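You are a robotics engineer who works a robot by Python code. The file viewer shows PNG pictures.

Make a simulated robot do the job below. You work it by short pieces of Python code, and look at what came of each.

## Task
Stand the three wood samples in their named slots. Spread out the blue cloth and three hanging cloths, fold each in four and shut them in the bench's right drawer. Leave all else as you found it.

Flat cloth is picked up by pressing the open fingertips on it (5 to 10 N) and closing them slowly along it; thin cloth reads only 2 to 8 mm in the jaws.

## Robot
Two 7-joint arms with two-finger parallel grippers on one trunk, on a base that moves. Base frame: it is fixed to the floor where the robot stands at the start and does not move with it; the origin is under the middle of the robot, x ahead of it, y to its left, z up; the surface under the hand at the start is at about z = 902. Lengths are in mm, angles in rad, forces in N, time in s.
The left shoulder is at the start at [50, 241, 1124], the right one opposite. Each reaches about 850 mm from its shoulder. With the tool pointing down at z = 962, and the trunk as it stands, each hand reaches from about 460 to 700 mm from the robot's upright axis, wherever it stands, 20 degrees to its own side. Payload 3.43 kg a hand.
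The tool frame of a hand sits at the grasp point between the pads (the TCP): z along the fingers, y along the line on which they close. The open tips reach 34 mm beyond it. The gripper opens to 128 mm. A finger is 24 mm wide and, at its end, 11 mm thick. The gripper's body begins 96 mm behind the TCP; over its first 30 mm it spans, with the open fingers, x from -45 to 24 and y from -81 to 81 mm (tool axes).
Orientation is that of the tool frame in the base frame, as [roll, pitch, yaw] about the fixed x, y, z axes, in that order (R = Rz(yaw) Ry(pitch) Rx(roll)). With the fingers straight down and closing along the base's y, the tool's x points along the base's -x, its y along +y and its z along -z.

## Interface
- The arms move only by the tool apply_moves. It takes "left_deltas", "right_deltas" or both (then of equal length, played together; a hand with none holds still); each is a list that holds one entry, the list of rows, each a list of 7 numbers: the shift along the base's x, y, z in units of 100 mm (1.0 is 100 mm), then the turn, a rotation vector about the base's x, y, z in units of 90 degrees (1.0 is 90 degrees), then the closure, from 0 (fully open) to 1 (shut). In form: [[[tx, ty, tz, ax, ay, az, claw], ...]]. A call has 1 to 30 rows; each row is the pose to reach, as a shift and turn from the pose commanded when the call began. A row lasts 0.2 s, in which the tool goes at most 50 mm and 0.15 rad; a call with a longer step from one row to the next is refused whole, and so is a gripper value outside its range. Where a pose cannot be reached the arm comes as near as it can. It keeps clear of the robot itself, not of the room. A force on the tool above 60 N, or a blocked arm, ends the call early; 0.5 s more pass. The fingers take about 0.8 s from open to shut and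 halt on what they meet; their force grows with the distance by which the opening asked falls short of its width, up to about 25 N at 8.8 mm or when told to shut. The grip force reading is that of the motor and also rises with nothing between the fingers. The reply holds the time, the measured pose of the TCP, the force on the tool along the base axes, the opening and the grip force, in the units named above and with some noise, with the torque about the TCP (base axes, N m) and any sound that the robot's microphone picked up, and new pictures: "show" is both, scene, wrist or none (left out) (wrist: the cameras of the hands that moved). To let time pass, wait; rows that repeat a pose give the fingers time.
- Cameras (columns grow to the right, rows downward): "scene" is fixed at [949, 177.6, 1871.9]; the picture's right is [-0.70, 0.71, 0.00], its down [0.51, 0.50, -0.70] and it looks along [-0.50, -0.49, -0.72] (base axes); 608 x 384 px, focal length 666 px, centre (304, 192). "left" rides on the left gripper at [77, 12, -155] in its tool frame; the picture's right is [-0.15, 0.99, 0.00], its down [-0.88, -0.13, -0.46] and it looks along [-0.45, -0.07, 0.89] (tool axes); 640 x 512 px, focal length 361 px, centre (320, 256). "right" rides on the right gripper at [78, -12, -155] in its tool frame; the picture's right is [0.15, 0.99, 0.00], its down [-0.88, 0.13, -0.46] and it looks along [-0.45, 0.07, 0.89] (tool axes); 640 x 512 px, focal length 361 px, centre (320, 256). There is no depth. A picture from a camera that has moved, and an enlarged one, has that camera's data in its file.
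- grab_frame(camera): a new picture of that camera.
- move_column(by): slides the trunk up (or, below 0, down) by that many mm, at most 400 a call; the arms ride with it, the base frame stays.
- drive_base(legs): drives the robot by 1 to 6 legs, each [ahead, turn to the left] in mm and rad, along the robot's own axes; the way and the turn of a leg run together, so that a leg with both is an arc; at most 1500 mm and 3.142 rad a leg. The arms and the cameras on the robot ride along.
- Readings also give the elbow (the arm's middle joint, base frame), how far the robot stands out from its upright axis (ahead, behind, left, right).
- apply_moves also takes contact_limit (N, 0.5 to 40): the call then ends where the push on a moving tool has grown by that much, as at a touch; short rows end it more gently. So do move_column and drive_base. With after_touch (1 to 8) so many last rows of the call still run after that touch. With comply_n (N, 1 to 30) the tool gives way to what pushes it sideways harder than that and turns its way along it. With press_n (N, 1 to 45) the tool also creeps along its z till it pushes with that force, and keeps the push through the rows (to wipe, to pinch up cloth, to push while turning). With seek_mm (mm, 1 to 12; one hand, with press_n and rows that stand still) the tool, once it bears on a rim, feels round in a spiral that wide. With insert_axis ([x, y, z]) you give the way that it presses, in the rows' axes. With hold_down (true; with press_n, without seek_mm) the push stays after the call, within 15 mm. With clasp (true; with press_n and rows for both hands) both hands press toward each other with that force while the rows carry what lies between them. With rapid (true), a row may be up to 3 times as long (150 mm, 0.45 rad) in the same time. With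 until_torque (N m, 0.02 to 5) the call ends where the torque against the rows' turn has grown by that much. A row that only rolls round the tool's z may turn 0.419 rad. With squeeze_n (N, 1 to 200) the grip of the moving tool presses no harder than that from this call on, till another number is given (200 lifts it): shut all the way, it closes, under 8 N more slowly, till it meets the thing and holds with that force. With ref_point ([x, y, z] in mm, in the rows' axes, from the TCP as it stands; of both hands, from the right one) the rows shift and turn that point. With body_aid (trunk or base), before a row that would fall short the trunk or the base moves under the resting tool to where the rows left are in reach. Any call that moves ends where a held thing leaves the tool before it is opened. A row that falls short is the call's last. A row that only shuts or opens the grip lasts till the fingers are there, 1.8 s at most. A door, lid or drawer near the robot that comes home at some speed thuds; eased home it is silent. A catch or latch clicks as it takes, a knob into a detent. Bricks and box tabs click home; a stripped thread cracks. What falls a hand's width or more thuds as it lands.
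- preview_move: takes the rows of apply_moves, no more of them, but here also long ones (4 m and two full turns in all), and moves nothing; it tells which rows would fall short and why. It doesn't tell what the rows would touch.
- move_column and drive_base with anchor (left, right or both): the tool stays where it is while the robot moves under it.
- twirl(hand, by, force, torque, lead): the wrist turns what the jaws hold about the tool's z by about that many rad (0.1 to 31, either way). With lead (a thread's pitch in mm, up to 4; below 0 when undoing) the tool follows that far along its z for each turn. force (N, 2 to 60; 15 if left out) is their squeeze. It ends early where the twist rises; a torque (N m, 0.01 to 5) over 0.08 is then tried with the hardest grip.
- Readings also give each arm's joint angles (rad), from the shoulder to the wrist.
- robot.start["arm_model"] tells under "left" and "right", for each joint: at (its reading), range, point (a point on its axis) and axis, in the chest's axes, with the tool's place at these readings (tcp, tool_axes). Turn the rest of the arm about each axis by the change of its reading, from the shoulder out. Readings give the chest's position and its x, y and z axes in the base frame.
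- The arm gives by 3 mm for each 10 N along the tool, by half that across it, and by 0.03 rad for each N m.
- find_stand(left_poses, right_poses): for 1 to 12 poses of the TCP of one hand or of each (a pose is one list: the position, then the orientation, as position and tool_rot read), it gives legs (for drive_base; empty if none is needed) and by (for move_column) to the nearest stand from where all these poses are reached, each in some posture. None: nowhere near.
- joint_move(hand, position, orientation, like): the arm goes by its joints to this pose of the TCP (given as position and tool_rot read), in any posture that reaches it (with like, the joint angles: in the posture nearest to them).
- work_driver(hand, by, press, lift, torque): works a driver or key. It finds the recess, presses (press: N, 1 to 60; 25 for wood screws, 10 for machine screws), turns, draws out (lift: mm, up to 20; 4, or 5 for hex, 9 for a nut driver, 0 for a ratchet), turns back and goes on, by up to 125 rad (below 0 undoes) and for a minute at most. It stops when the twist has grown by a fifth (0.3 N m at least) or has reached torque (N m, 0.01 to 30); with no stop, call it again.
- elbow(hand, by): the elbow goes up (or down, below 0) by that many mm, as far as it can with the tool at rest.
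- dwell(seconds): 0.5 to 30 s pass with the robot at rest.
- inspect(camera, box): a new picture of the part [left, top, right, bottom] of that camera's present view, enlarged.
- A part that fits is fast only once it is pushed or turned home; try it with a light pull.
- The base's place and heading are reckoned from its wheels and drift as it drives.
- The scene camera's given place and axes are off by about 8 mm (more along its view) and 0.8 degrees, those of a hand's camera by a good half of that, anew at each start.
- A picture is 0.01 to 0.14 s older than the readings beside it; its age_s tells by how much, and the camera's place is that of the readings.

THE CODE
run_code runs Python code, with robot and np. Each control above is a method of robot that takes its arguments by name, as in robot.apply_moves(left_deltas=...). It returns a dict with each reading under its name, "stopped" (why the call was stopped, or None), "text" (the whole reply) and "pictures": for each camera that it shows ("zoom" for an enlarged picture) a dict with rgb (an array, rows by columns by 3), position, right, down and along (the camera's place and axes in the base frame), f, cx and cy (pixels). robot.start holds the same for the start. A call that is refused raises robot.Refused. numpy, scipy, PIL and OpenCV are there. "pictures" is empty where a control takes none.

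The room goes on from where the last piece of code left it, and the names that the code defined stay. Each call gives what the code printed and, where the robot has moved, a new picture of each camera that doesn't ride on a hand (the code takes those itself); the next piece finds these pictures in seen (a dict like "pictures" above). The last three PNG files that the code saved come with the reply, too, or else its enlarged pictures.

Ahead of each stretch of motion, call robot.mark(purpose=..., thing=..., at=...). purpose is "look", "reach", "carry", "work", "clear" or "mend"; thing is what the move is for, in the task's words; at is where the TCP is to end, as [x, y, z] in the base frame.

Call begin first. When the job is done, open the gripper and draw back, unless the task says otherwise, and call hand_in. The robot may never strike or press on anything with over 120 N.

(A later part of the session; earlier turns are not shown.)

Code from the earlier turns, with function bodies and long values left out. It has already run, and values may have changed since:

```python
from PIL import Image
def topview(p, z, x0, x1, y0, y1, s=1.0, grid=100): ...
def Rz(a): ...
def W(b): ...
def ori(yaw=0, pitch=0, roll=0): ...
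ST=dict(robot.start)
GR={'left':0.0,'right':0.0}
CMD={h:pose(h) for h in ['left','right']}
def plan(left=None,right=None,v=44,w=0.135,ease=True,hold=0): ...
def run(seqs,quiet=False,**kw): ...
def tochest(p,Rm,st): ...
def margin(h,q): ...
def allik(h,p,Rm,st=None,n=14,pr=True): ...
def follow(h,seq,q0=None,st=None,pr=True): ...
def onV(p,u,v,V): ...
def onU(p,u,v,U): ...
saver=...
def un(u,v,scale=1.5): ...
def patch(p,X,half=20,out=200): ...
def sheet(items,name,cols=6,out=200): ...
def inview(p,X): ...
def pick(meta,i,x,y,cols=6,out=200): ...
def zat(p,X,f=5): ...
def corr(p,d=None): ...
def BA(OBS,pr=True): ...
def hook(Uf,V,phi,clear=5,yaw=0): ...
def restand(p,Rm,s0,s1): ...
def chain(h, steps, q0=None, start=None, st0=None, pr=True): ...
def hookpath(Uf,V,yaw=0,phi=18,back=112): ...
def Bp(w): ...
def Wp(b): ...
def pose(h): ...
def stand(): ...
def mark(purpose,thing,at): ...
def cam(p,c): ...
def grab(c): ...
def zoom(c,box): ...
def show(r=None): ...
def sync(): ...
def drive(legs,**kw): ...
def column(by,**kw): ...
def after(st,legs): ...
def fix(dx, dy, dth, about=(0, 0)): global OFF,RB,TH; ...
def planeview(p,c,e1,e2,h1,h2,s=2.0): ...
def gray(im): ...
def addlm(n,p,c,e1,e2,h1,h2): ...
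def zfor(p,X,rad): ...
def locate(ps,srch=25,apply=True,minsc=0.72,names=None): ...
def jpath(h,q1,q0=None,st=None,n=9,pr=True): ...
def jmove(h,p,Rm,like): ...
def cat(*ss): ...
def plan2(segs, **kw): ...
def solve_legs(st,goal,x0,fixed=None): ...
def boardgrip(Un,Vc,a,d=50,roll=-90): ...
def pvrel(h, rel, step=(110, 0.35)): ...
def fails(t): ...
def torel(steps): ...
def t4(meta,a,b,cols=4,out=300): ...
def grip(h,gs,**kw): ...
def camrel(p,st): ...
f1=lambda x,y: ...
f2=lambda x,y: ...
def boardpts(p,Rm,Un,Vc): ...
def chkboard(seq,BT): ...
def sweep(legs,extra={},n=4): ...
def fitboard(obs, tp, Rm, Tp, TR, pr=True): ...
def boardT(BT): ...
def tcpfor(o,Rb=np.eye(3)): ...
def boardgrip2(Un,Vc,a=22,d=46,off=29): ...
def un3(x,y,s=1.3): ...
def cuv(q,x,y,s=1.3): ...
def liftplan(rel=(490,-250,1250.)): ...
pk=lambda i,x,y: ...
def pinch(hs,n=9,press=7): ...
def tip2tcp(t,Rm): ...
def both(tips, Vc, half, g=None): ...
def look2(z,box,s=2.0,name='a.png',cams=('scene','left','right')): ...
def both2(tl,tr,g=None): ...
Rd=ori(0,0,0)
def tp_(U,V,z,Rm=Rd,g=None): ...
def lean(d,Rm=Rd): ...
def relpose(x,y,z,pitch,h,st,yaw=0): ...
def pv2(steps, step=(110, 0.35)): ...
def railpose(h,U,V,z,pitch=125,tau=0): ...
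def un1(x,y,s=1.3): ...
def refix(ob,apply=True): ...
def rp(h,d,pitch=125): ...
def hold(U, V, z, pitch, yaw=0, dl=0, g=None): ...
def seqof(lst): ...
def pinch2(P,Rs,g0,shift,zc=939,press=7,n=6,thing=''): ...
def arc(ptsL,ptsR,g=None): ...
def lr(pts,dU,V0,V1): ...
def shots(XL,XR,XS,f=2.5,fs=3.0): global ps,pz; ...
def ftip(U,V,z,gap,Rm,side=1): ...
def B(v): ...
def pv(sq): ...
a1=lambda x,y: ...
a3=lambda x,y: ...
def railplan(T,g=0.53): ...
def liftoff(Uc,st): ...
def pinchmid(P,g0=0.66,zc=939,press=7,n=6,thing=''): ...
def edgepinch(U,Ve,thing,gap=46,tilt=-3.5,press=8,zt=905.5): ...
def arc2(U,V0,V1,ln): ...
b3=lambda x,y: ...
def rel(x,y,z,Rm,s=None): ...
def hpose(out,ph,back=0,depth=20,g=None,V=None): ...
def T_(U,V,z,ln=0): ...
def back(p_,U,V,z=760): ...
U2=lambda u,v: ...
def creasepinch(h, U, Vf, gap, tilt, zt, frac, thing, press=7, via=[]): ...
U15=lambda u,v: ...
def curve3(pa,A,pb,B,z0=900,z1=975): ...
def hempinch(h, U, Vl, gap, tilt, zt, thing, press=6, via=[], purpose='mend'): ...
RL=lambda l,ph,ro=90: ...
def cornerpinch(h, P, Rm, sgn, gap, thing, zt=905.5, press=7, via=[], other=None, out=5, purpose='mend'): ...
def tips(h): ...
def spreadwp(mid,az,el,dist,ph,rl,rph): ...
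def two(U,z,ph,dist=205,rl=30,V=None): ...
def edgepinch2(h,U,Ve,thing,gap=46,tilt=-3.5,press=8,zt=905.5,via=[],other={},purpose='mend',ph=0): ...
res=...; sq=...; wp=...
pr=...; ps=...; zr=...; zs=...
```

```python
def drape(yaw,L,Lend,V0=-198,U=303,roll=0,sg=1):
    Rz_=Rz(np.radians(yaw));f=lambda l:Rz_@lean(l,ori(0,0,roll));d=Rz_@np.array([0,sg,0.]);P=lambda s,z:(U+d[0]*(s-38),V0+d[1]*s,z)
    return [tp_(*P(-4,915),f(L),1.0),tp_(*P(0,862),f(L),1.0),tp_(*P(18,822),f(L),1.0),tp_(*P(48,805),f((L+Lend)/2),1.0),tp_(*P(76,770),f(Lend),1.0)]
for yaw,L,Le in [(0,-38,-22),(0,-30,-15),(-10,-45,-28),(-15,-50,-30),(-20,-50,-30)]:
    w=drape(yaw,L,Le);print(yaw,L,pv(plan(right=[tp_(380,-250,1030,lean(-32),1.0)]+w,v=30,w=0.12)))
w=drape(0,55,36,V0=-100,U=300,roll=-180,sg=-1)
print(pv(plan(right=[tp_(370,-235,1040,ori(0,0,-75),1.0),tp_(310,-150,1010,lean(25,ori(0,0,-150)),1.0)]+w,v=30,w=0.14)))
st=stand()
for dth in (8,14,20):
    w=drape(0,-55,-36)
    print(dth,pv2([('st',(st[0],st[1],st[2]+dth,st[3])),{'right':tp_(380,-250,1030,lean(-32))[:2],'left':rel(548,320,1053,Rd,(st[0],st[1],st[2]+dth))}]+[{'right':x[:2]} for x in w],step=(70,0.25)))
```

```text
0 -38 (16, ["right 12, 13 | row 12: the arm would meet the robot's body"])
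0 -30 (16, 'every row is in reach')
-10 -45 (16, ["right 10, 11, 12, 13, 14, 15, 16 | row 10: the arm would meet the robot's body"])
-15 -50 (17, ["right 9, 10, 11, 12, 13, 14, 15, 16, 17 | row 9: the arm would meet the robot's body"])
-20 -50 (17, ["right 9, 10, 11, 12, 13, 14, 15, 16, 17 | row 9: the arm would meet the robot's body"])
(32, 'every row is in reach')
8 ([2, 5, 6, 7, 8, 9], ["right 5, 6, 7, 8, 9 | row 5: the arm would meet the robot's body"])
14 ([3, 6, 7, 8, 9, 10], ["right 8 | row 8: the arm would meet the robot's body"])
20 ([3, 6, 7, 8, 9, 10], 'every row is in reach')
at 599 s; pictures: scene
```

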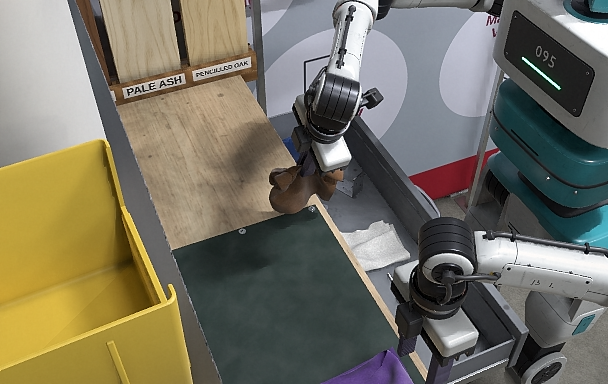

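```python
RH=lambda l,ph=4:lean(l,ori(0,ph,-180))
wp=[tp_(420,-255,1045,lean(-10,ori(0,0,-50)),1.0),tp_(350,-190,1030,lean(12,ori(0,2,-115)),1.0),tp_(308,-115,965,lean(38,ori(0,4,-168)),1.0),tp_(300,-80,905,RH(52),1.0),tp_(300,-78,862,RH(52),1.0)]
wp2=wp+[tp_(300,-98,825,RH(52),1.0),tp_(300,-125,805,RH(46),1.0),tp_(300,-148,772,RH(38),1.0)]
res=pv(plan(right=wp2,v=32,w=0.14));print(res)
if 'every' in res[1]:
    mark('carry','brown cloth',wp[-1][0]);r=run(plan(right=wp,v=32,w=0.14))
    pr=grab('right');ps=grab('scene');pl=grab('left');zs=zat(ps,[305,-70,820],3.8);zr=zat(pr,[300,-70,825],1.4);zl=zat(pl,[300,-70,825],2.5)
    saver(zr,'b.png',0,1.6);saver(zs,'a.png',0,1.8);saver(zl,'c.png',2,1.6)
```

```text
(31, 'every row is in reach')
left p [ 480.3  150.3 1053.6] z [0.0, -0.004, -1.0] y [-0.003, 1.0, -0.004] F [-0.4 -1.8 -0.5] w 60.9 gf 0.0 
    q [1.62, 0.78, -1.46, 1.3, 1.57, -1.71, 0.52] elb [ 211.4  279.5 1246. ]
right p [ 297.7 -104.   883.5] z [0.067, 0.786, -0.615] y [-0.002, -0.616, -0.787] F [-1.7 -2.7 -0.6] w 5.4 gf 25.0 
    q [1.05, 0.63, -1.67, 1.94, 1.18, -0.46, -1.81] elb [ 214.5 -573.8 1101. ]
stand [ -68.1 -169.6    0.6 1232.3] out [600.0, 280.0, 510.0, 470.0] t 605.4
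at 606 s; pictures: scene, b.png, a.png, c.png
```

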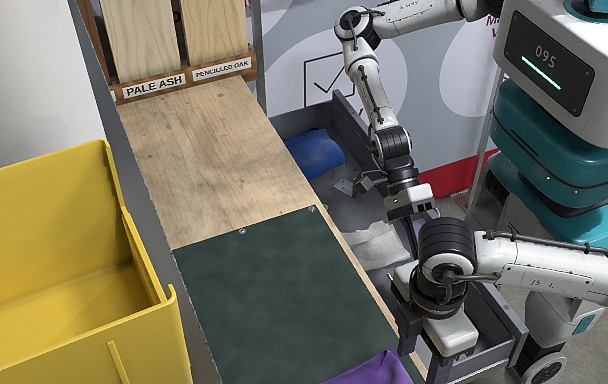

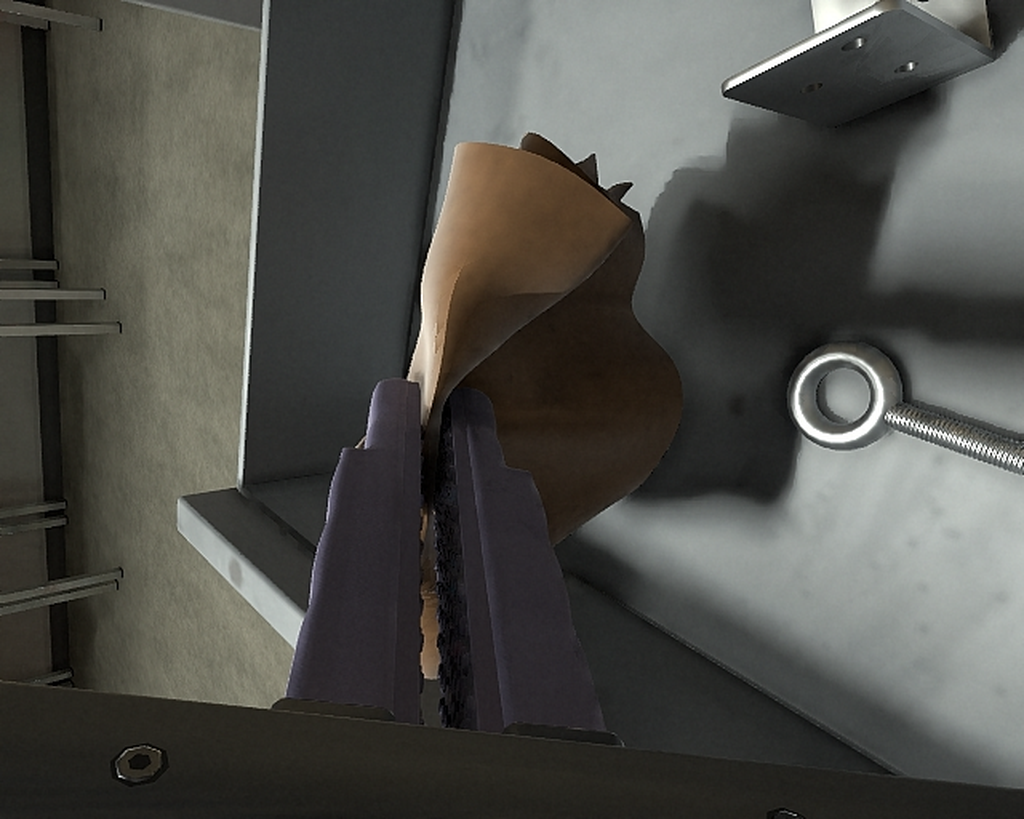

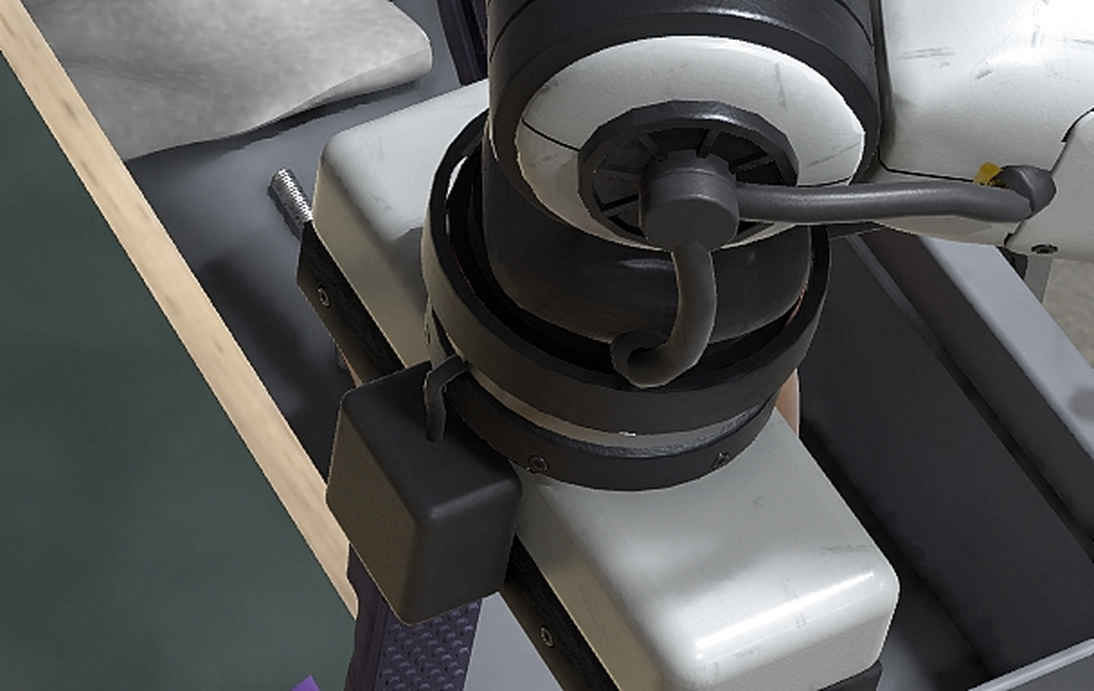

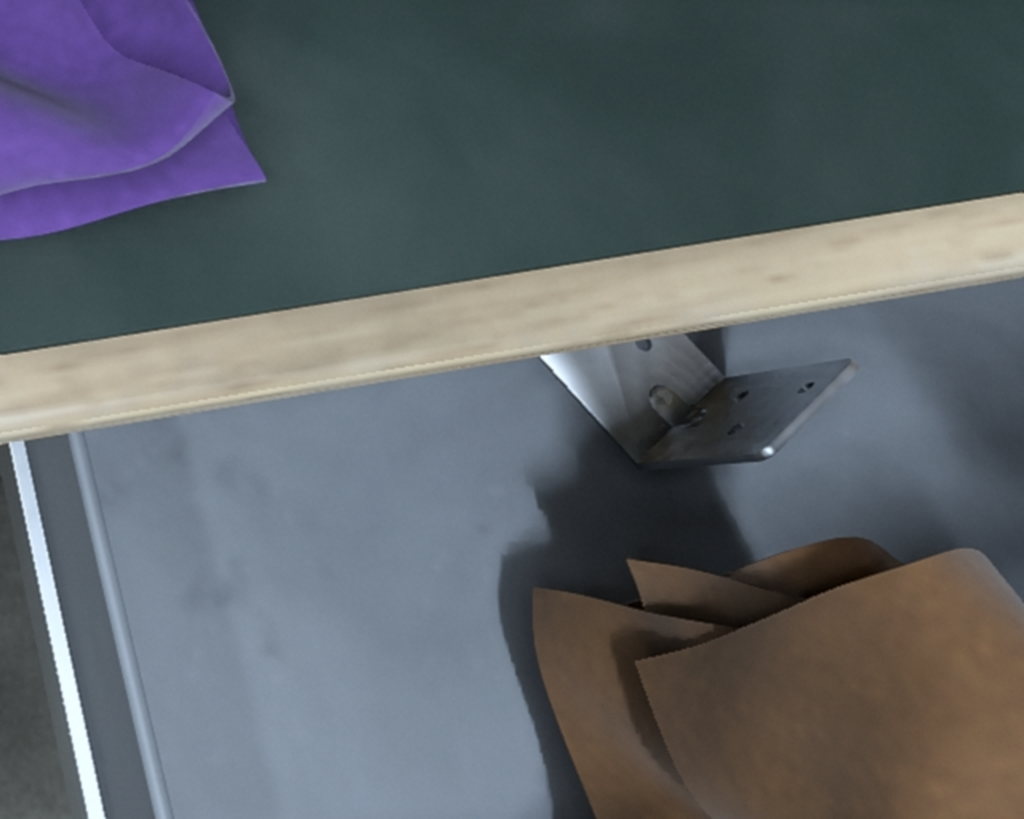

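```python
sync()
wp=[tp_(300,-48,850,RH(60),1.0),tp_(300,-42,828,RH(64),1.0),tp_(300,-60,813,RH(63),1.0),tp_(300,-94,808,RH(57),1.0),tp_(300,-124,797,RH(50),1.0),tp_(300,-141,783,RH(44),1.0),tp_(300,-150,771,RH(40),1.0)]
sq=plan(right=wp,v=18,w=0.1);res=pv(sq);print(res)
if 'every' in res[1]:
    mark('carry','brown cloth',wp[-1][0]);r=run(sq)
    pr=grab('right');ps=grab('scene');pl=grab('left');zr=zat(pr,[300,-110,760],1.3);zl=zat(pl,[300,-110,760],2.5)
    saver(zr,'b.png',0,1.6);saver(zl,'c.png',2,1.6)
```

```text
(11, 'every row is in reach')
left p [ 480.3  150.3 1053.6] z [0.0, -0.004, -1.0] y [-0.003, 1.0, -0.004] F [ 0.3 -1.8 -0.3] w 60.9 gf 0.1 
    q [1.62, 0.78, -1.46, 1.3, 1.57, -1.72, 0.52] elb [ 211.4  279.5 1246. ]
right p [ 297.1 -171.9  796.3] z [0.074, 0.639, -0.766] y [0.004, -0.768, -0.64] F [-1.  -2.1 -0.5] w 5.1 gf 24.8 
    q [1.08, 0.67, -1.85, 1.85, 1.12, -0.46, -1.83] elb [ 210.4 -585.1 1107. ]
stand [ -68.1 -169.6    0.6 1231.6] out [600.0, 280.0, 510.0, 480.0] t 608.9
at 609 s; pictures: scene, b.png, c.png
```

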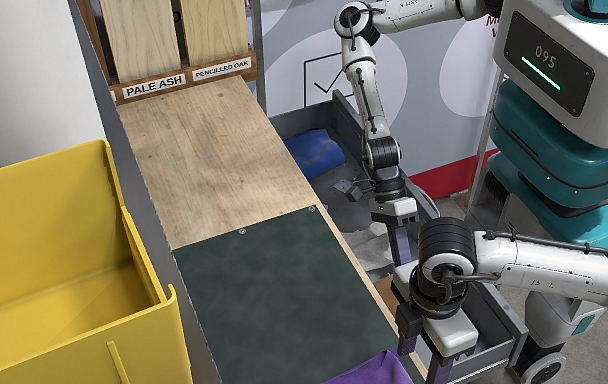

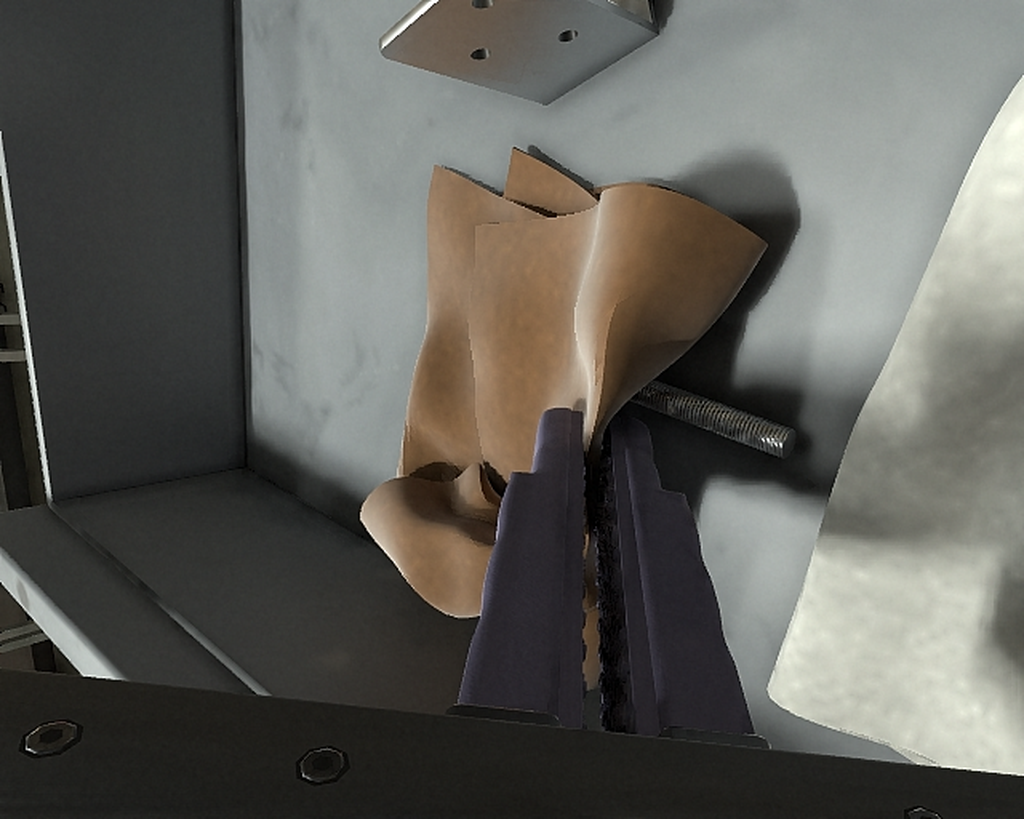

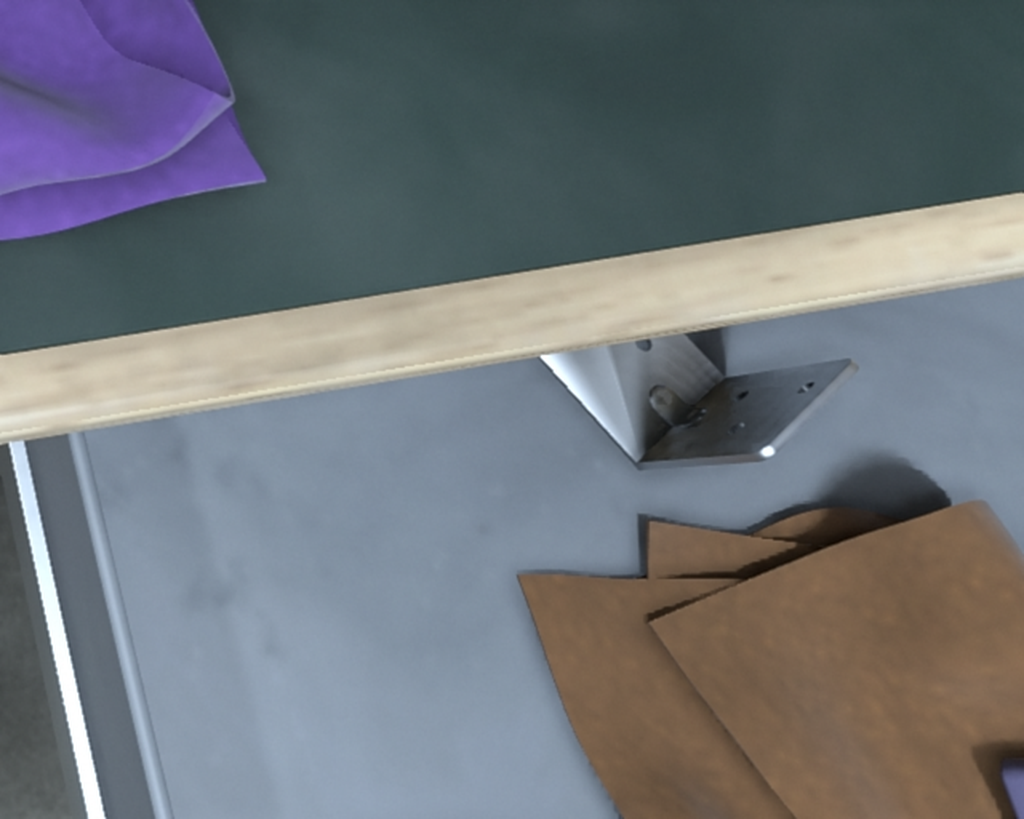

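```python
p0,R0=CMD['right'];g1=1-34/128
sh=-14*R0[:,1]
s1={'right':[(p0+sh*0.4,R0,0.84),(p0+sh,R0,g1),(p0+sh,R0,g1)]}
keep=dict(CMD),dict(GR);CMD['right']=(p0+sh,R0);GR['right']=g1
s2=plan(right=[(p0+sh+[0,-35,18],RH(44),g1),tp_(298,-215,835,RH(32),g1),tp_(296,-215,905,lean(14,ori(0,2,-150)),g1)],v=30,w=0.14)
CMD.update(keep[0]);GR.update(keep[1])
sq=cat(s1,s2);res=pv(sq);print(res)
if 'every' in res[1]:
    mark('clear','brown cloth',s2['right'][-1][0]);r=run(sq)
    pr=grab('right');ps=grab('scene');pl=grab('left');zr=zat(pr,[300,-135,760],1.6);zs=zat(ps,[300,-150,770],4)
    saver(zr,'b.png',0,1.6);saver(zs,'a.png',0,1.8)
    Image.fromarray(topview(zr,752,200,410,-250,-30,4,25)).save('c.png')
```

```text
(12, 'every row is in reach')
left p [ 480.3  150.2 1053.6] z [0.0, -0.002, -1.0] y [-0.003, 1.0, -0.002] F [ 0.  -2.2 -0.6] w 60.9 gf 0.0 
    q [1.62, 0.78, -1.46, 1.3, 1.57, -1.72, 0.52] elb [ 211.8  278.6 1246. ]
right p [ 294.2 -223.1  937.8] z [0.034, 0.238, -0.971] y [-0.5, -0.837, -0.223] F [-1.7 -2.2 -0.4] w 34.3 gf 0.1 
    q [1.49, 0.64, -1.71, 2.12, 1.4, -1.2, -1.1] elb [ 248.1 -574.3 1208. ]
stand [ -68.1 -169.6    0.6 1231.6] out [600.0, 280.0, 510.0, 470.0] t 611.7
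at 612 s; pictures: scene, b.png, a.png, c.png
```

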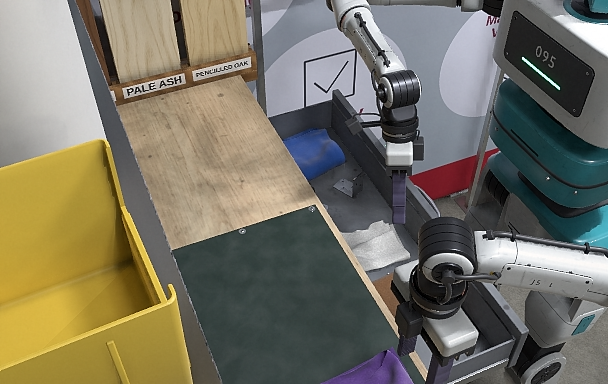

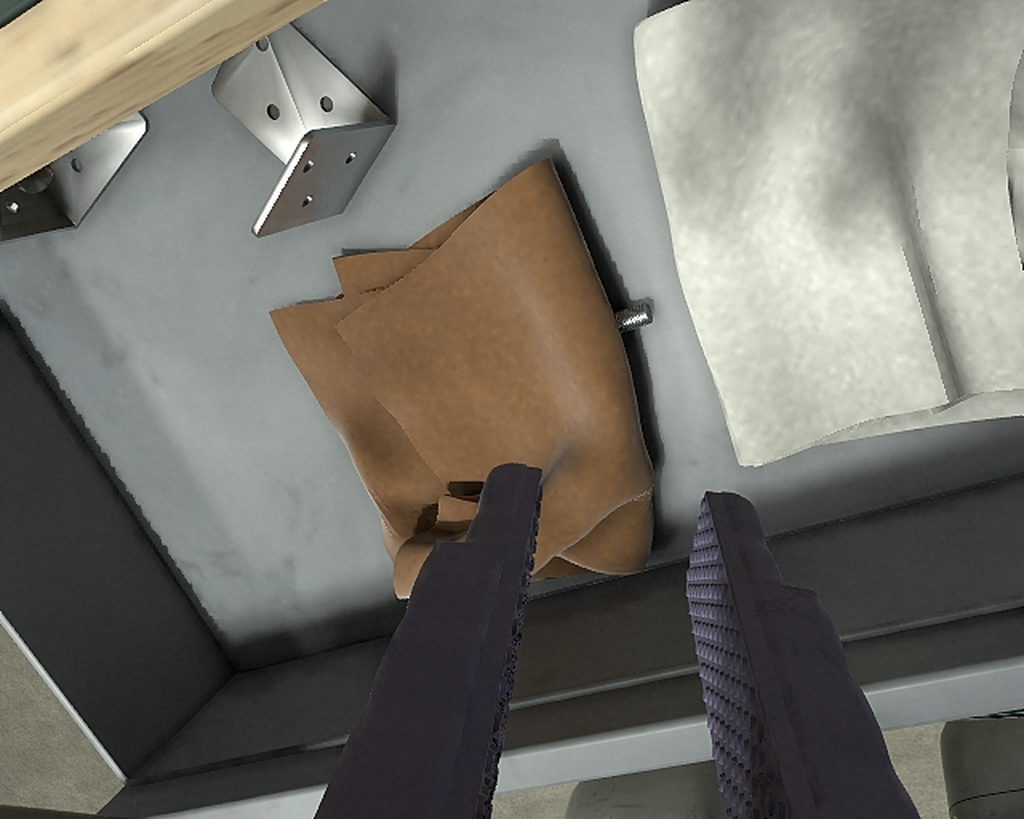

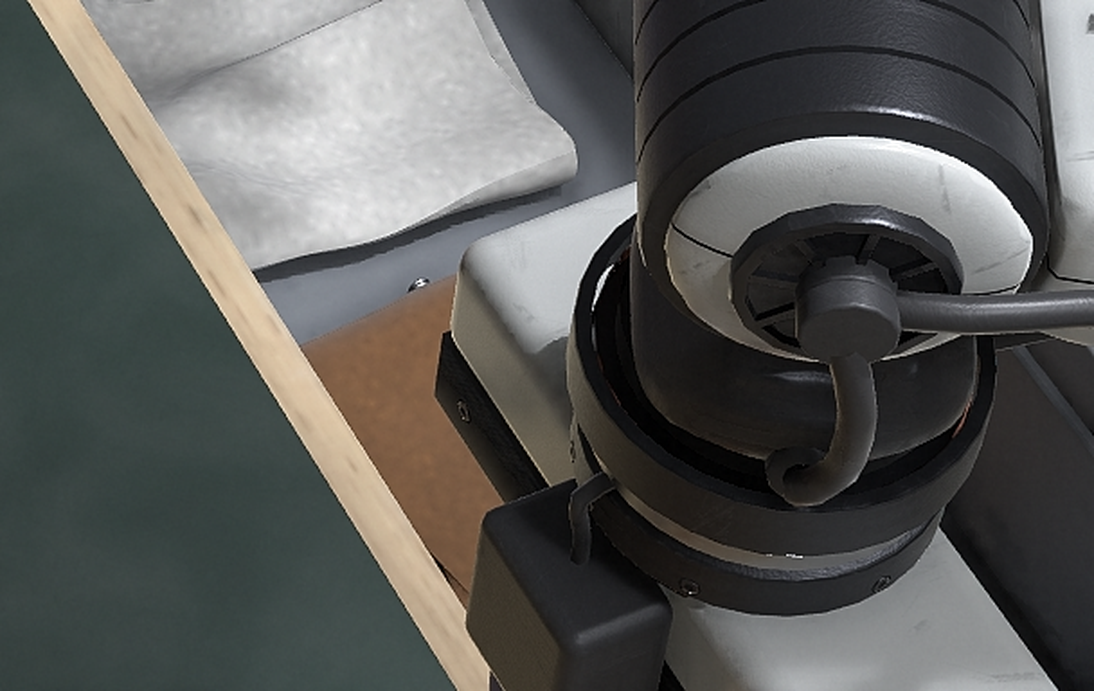

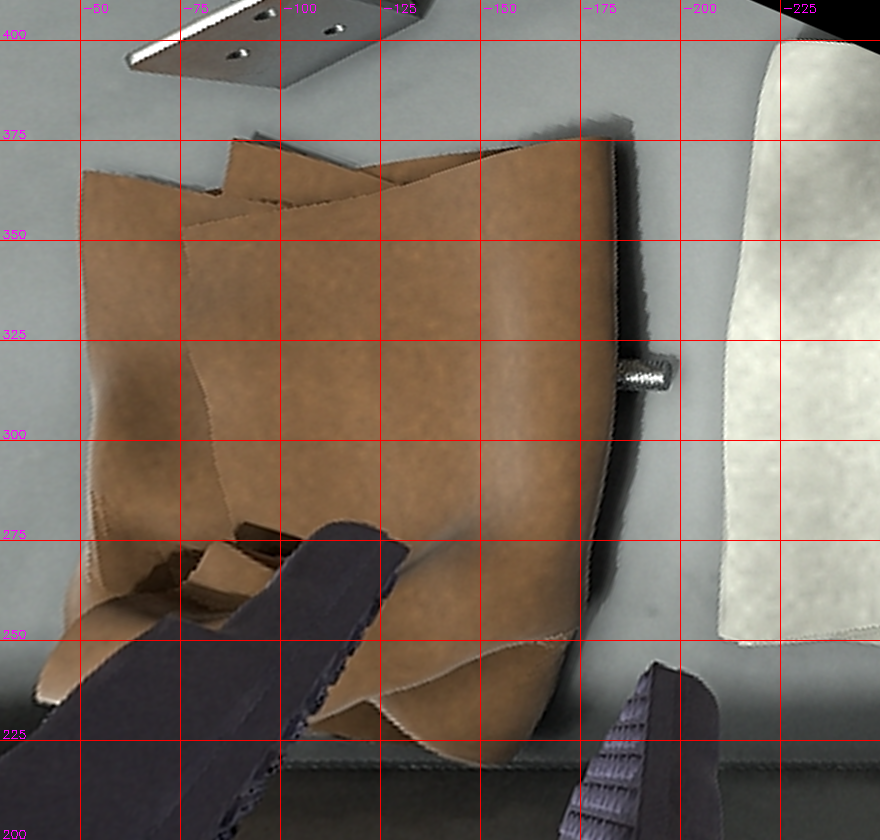

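```python
pl=grab('left');zl=zat(pl,[525,110,915],1.9)
saver(zl,'b.png',2,1.6)
Image.fromarray(topview(zl,910,430,630,20,200,4.5,25)).save('c.png')
```

```text
at 612 s; pictures: b.png, c.png
```

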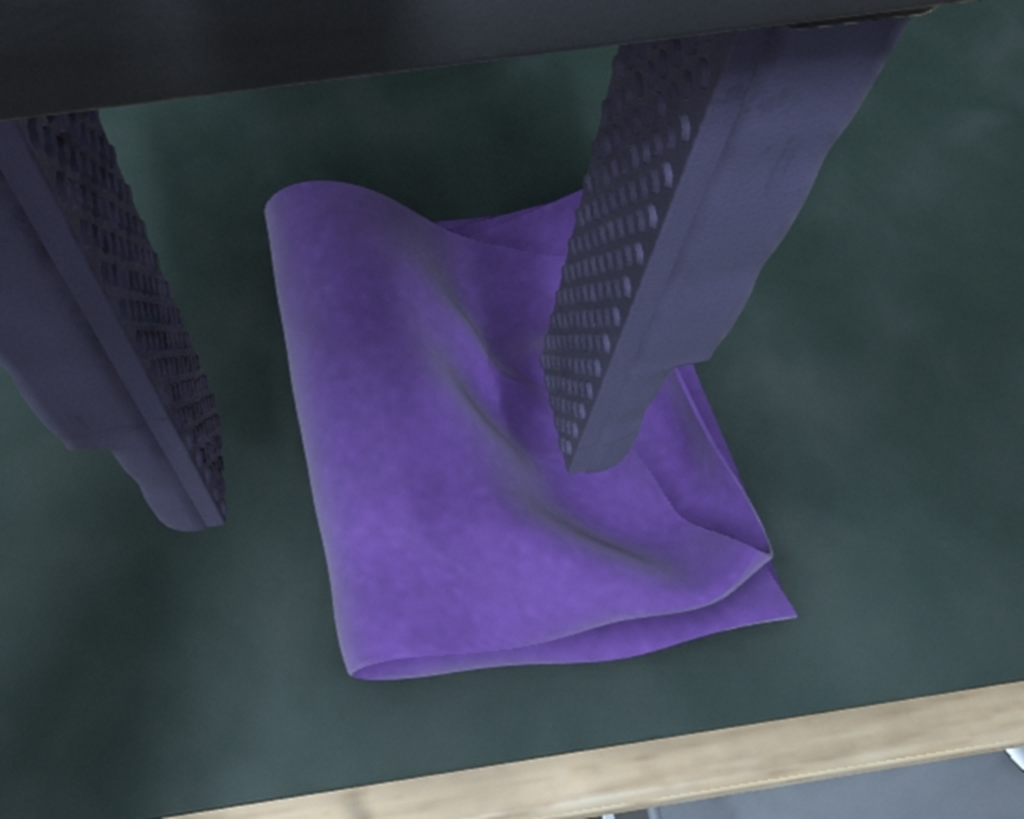

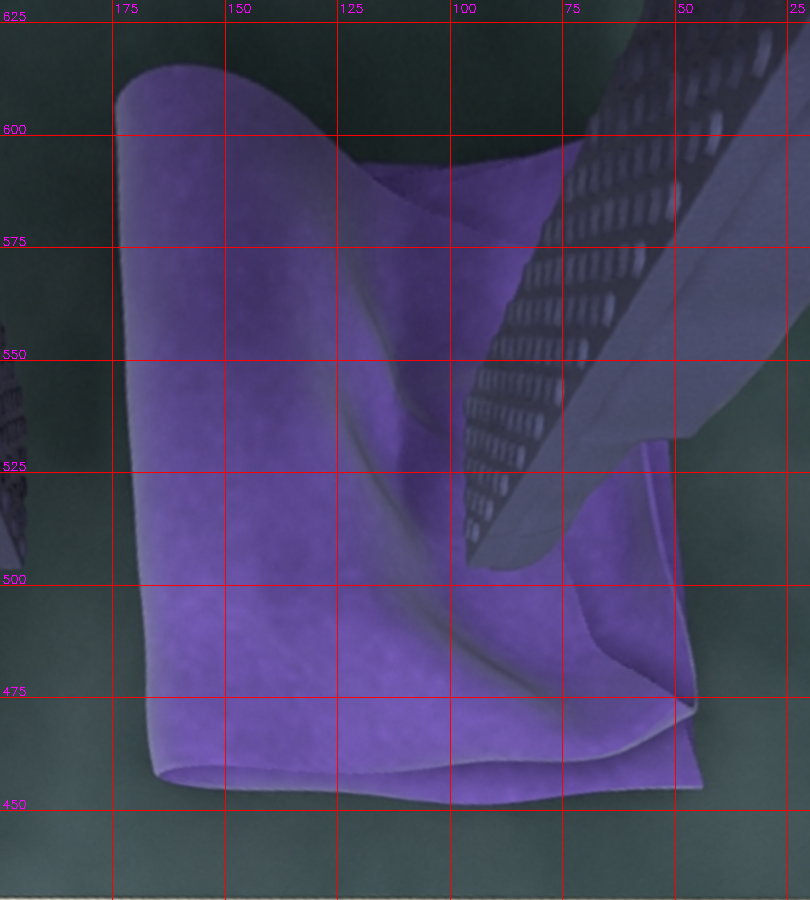

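```python
sync()
r=creasepinch('left',524,175.5,66,-6,908,1.15,'purple cloth',press=7)
pl=grab('left');saver(zat(pl,[515,100,920],1.4),'a.png',2,1.5)
w0=ST['left_grip_width']
if r and not r['stopped'] and w0>4.5:
    sync();t0=tips('left')
    wp=[tp_(t0[0],t0[1]-4,940,lean(-8),1.0),tp_(t0[0]-1,t0[1]-10,972,lean(-14),1.0)]
    mark('carry','purple cloth',wp[-1][0]);r=run(plan(left=wp,v=20))
    pl=grab('left');ps=grab('scene');saver(zat(pl,[505,95,945],1.4),'b.png',2,1.5);saver(zat(ps,[520,95,945],3.5),'c.png',0,1.8)
```

```text
left p [523.7 111.  939.6] z [0.002, -0.101, -0.995] y [-0.003, 0.995, -0.101] F [-2.1  2.1  6.6] w 5.1 gf 15.7 
    q [1.41, 0.61, -1.46, 1.03, 1.54, -1.48, 0.41] elb [ 241.6  236.6 1192. ]
right p [ 293.4 -223.   937.8] z [0.035, 0.238, -0.971] y [-0.496, -0.839, -0.224] F [-2.1 -2.3 -0.8] w 34.3 gf 0.0 
    q [1.49, 0.64, -1.71, 2.12, 1.39, -1.2, -1.1] elb [ 247.5 -575.6 1208. ]
stand [ -68.2 -169.5    0.6 1232.3] out [640.0, 280.0, 460.0, 470.0] t 615.6
left p [ 522.7  102.5 1002.1] z [-0.005, -0.242, -0.97] y [0.001, 0.97, -0.242] F [-2.1 -3.8 -0.3] w 4.4 gf 24.6 
    q [1.46, 0.64, -1.36, 1.03, 1.65, -1.57, 0.37] elb [ 236.9  245.5 1209. ]
right p [ 294.1 -223.3  937.6] z [0.033, 0.239, -0.97] y [-0.496, -0.839, -0.224] F [-0.9 -2.2 -0.8] w 34.3 gf 0.0 
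    q [1.49, 0.64, -1.71, 2.12, 1.39, -1.2, -1.1] elb [ 247.5 -575.6 1208. ]
stand [ -68.1 -169.6    0.6 1232.3] out [640.0, 280.0, 480.0, 470.0] t 617.1
at 617 s; pictures: scene, a.png, b.png, c.png
```

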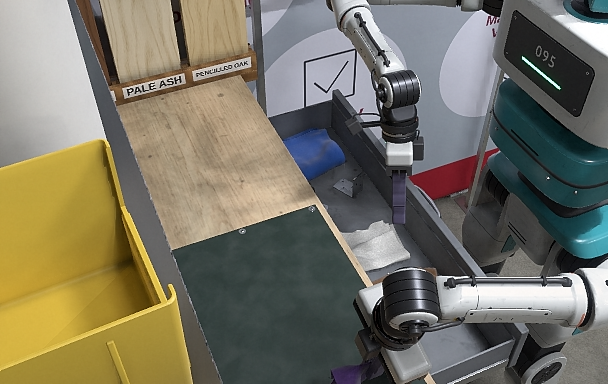

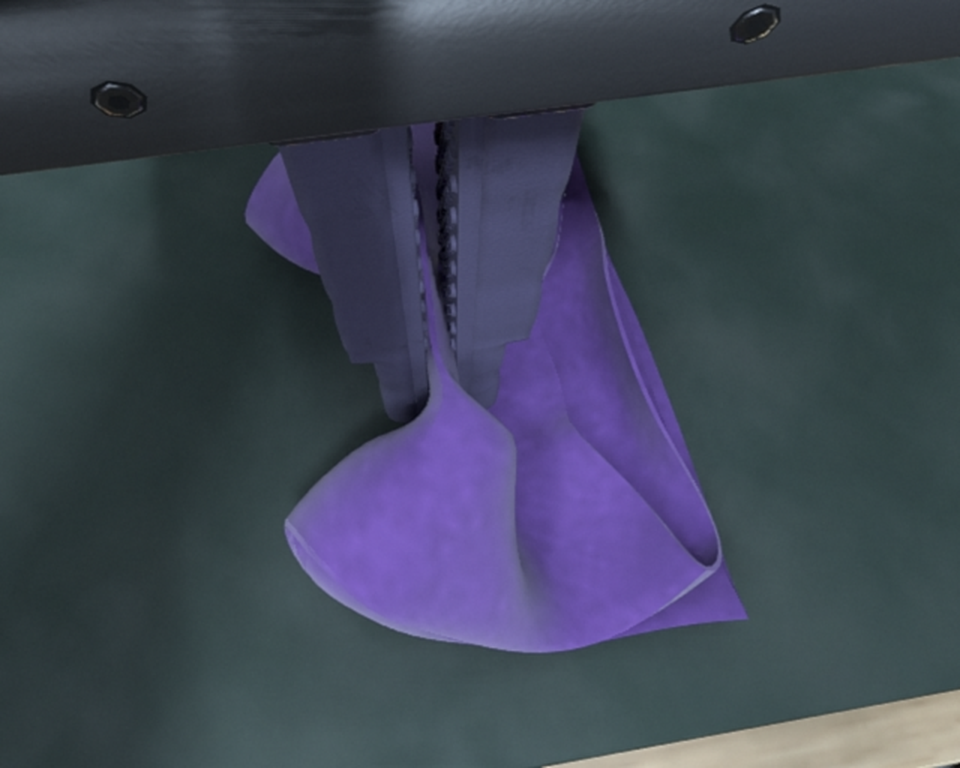

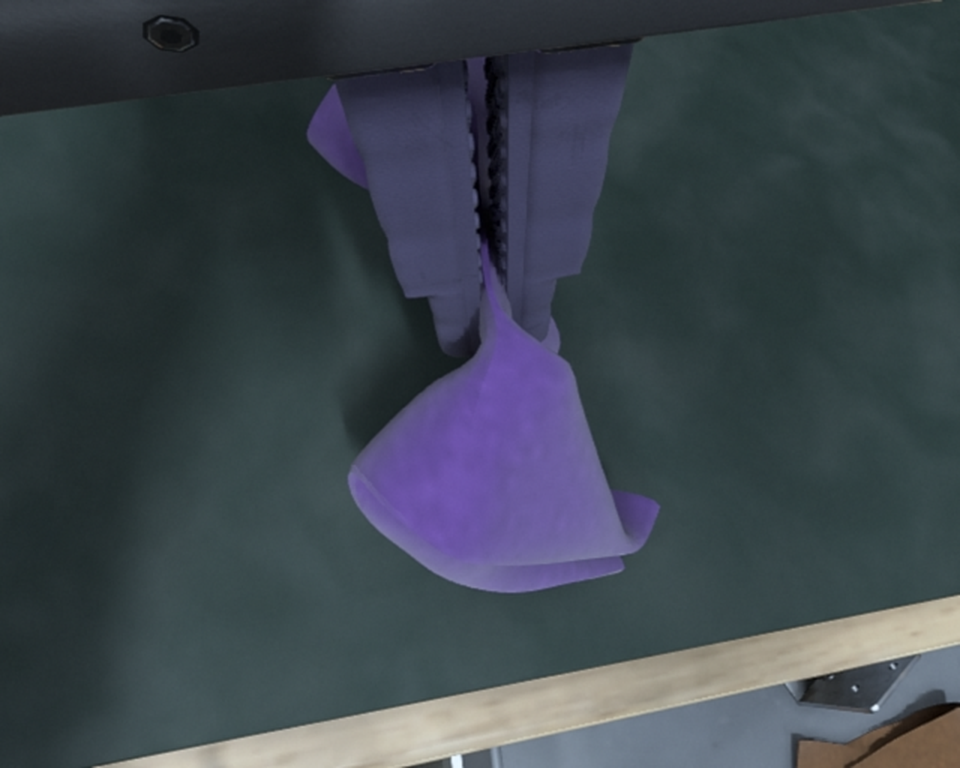

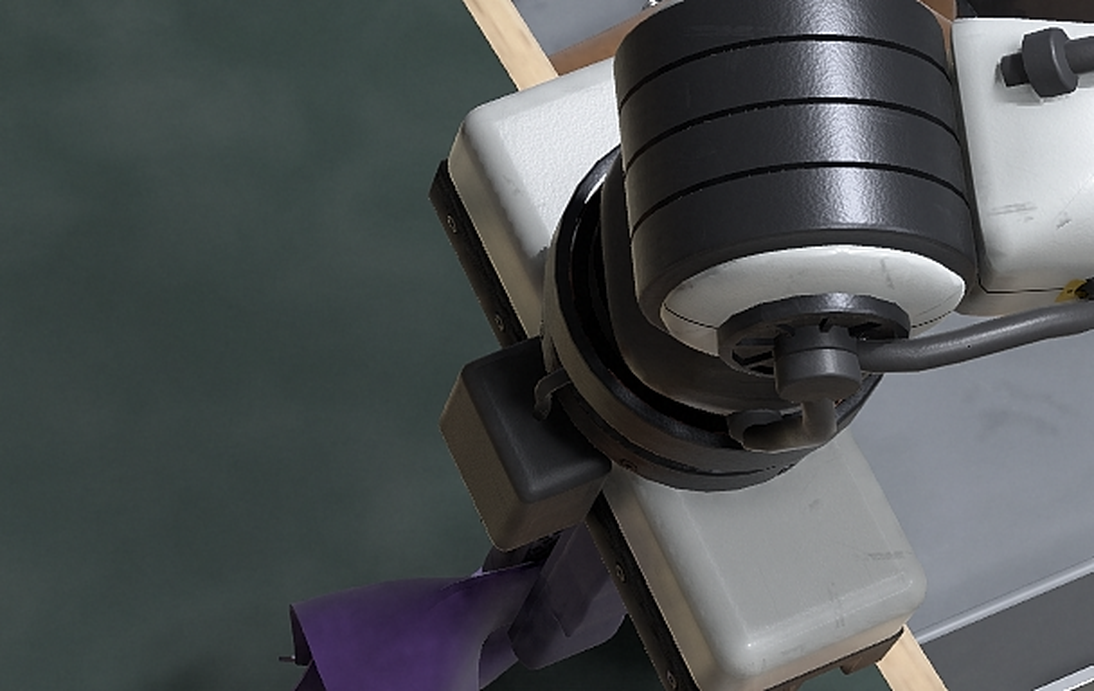

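```python
sync()
wp=[tp_(500,85,1012,lean(-20),1.0),tp_(410,35,1015,lean(-30),1.0),tp_(335,-25,965,lean(-41),1.0),tp_(323,-58,895,lean(-47),1.0),tp_(322,-62,848,lean(-47),1.0)]
wp2=wp+[tp_(322,-48,808,lean(-44),1.0),tp_(322,-20,795,lean(-34),1.0),tp_(322,3,766,lean(-25),1.0)]
res=pv(plan(left=wp2,v=30,w=0.12));print(res)
if 'every' in res[1]:
    mark('carry','purple cloth',wp[-1][0]);r=run(plan(left=wp,v=30,w=0.12))
    pr=grab('right');ps=grab('scene');pl=grab('left');zs=zat(ps,[310,-90,800],3.5);zr=zat(pr,[315,-80,810],1.8);zl=zat(pl,[320,-70,815],1.3)
    saver(zs,'a.png',0,1.8);saver(zl,'b.png',2,1.6);saver(zr,'c.png',0,1.6)
```

```text
(19, 'every row is in reach')
left p [321.8 -37.2 870.3] z [-0.001, -0.732, -0.681] y [0.005, 0.681, -0.732] F [-0.9 -1.7 -1.6] w 4.1 gf 25.1 
    q [0.87, 1.04, -1.36, 1.84, 1.91, -0.79, 0.39] elb [ 112.9  331.6 1124. ]
right p [ 294.  -223.2  937.6] z [0.035, 0.238, -0.971] y [-0.496, -0.839, -0.224] F [-0.8 -1.8 -0.3] w 34.3 gf 0.1 
    q [1.49, 0.64, -1.71, 2.12, 1.39, -1.2, -1.1] elb [ 247.5 -575.6 1208. ]
stand [ -68.1 -169.6    0.6 1232.3] out [450.0, 280.0, 560.0, 470.0] t 620.6
at 621 s; pictures: scene, a.png, b.png, c.png
```

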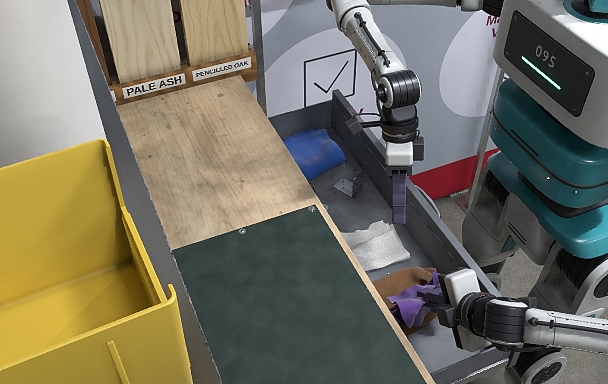

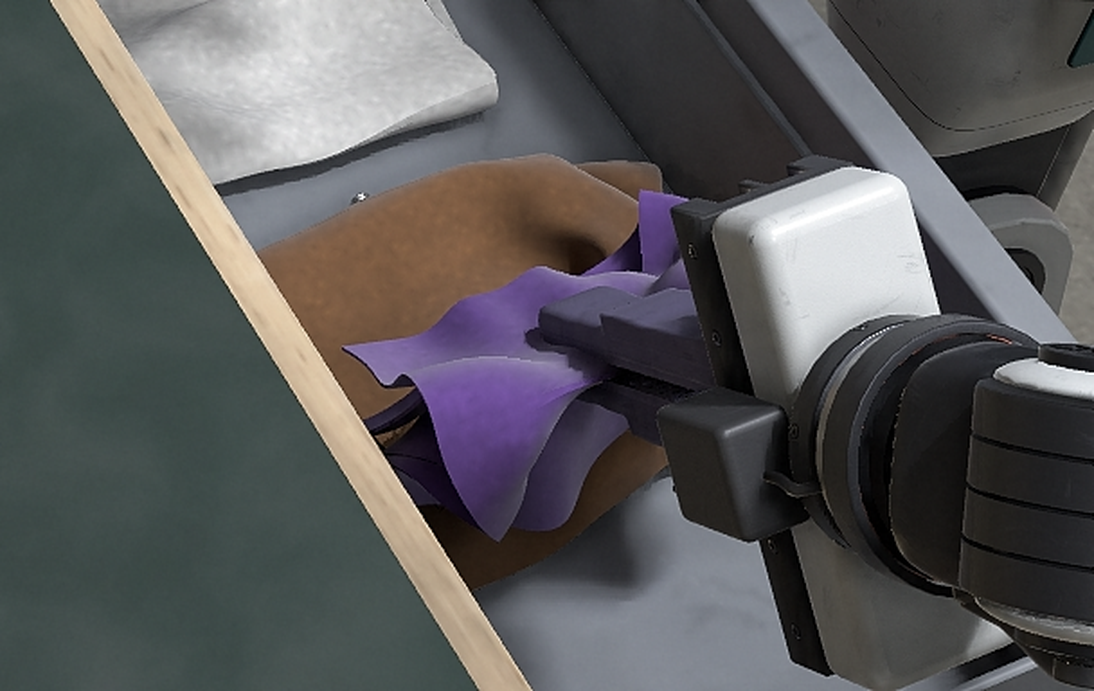

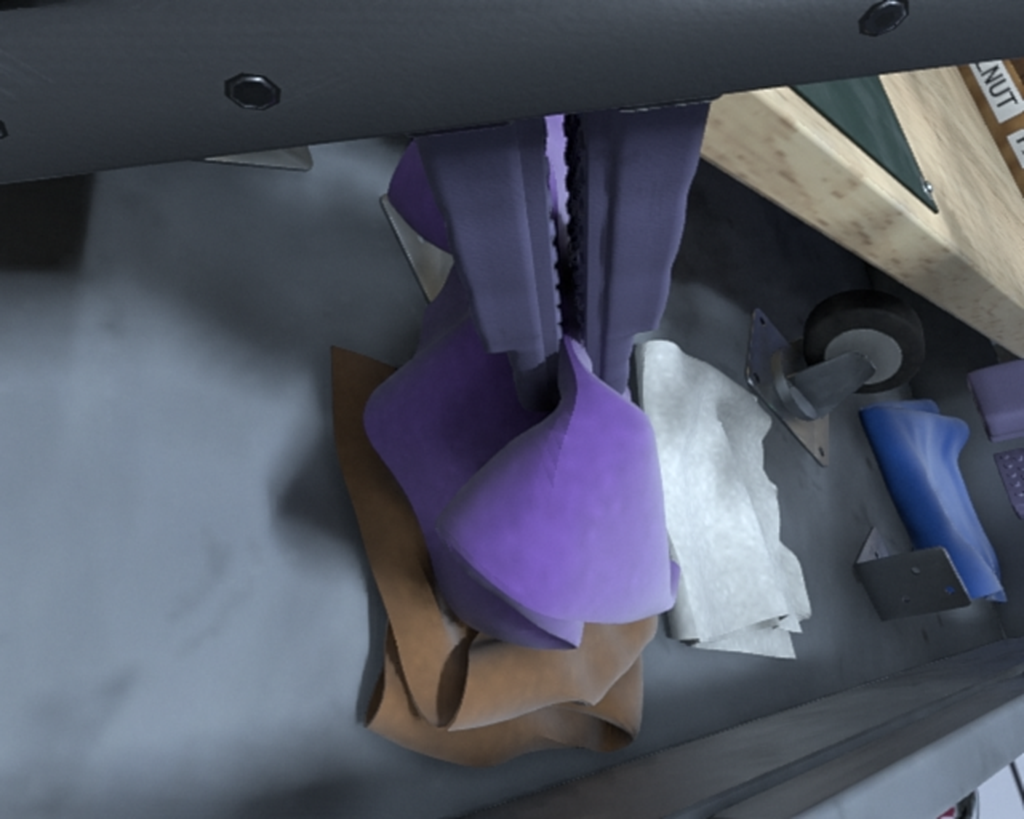

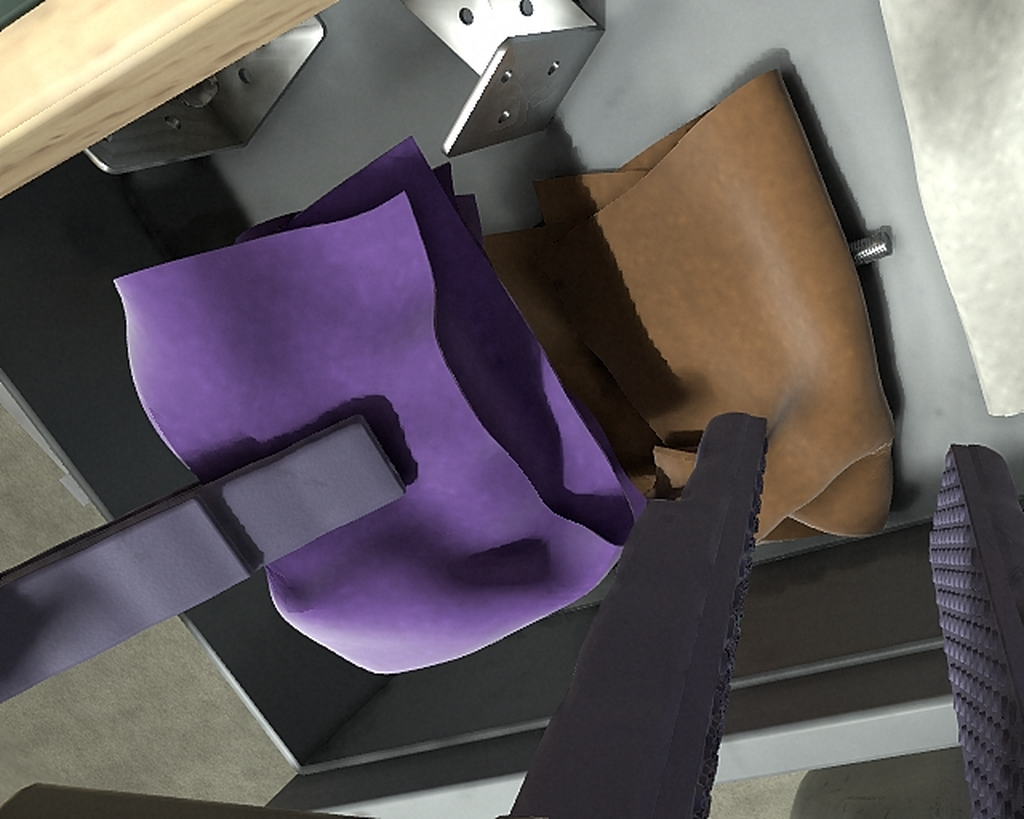

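```python
sync()
wp=[tp_(319,-62,824,lean(-48),1.0),tp_(317,-52,808,lean(-46),1.0),tp_(316,-28,802,lean(-39),1.0),tp_(316,-4,794,lean(-30),1.0),tp_(316,12,782,lean(-23),1.0),tp_(316,20,770,lean(-19),1.0)]
sq=plan(left=wp,v=17,w=0.09);res=pv(sq);print(res)
if 'every' in res[1]:
    mark('carry','purple cloth',wp[-1][0]);r=run(sq)
    pr=grab('right');ps=grab('scene');pl=grab('left');zs=zat(ps,[310,-40,780],3.5);zr=zat(pr,[315,-30,770],2);zl=zat(pl,[320,-10,760],1.3)
    saver(zs,'a.png',0,1.8);saver(zl,'b.png',2,1.6);saver(zr,'c.png',0,1.6)
```

```text
(9, 'every row is in reach')
left p [316.4  30.7 802.9] z [0.006, -0.326, -0.946] y [-0.001, 0.946, -0.326] F [-0.7 -2.6 -0.2] w 4.1 gf 25.2 
    q [1.0, 0.99, -1.54, 1.87, 1.35, -0.98, 0.83] elb [ 133.7  322.7 1132. ]
right p [ 294.  -223.2  937.6] z [0.035, 0.238, -0.971] y [-0.496, -0.839, -0.224] F [-0.8 -2.  -0.3] w 34.3 gf 0.1 
    q [1.49, 0.64, -1.71, 2.12, 1.39, -1.2, -1.1] elb [ 247.5 -575.6 1208. ]
stand [ -68.1 -169.6    0.6 1232.3] out [450.0, 280.0, 550.0, 470.0] t 623.0
at 623 s; pictures: scene, a.png, b.png, c.png
```

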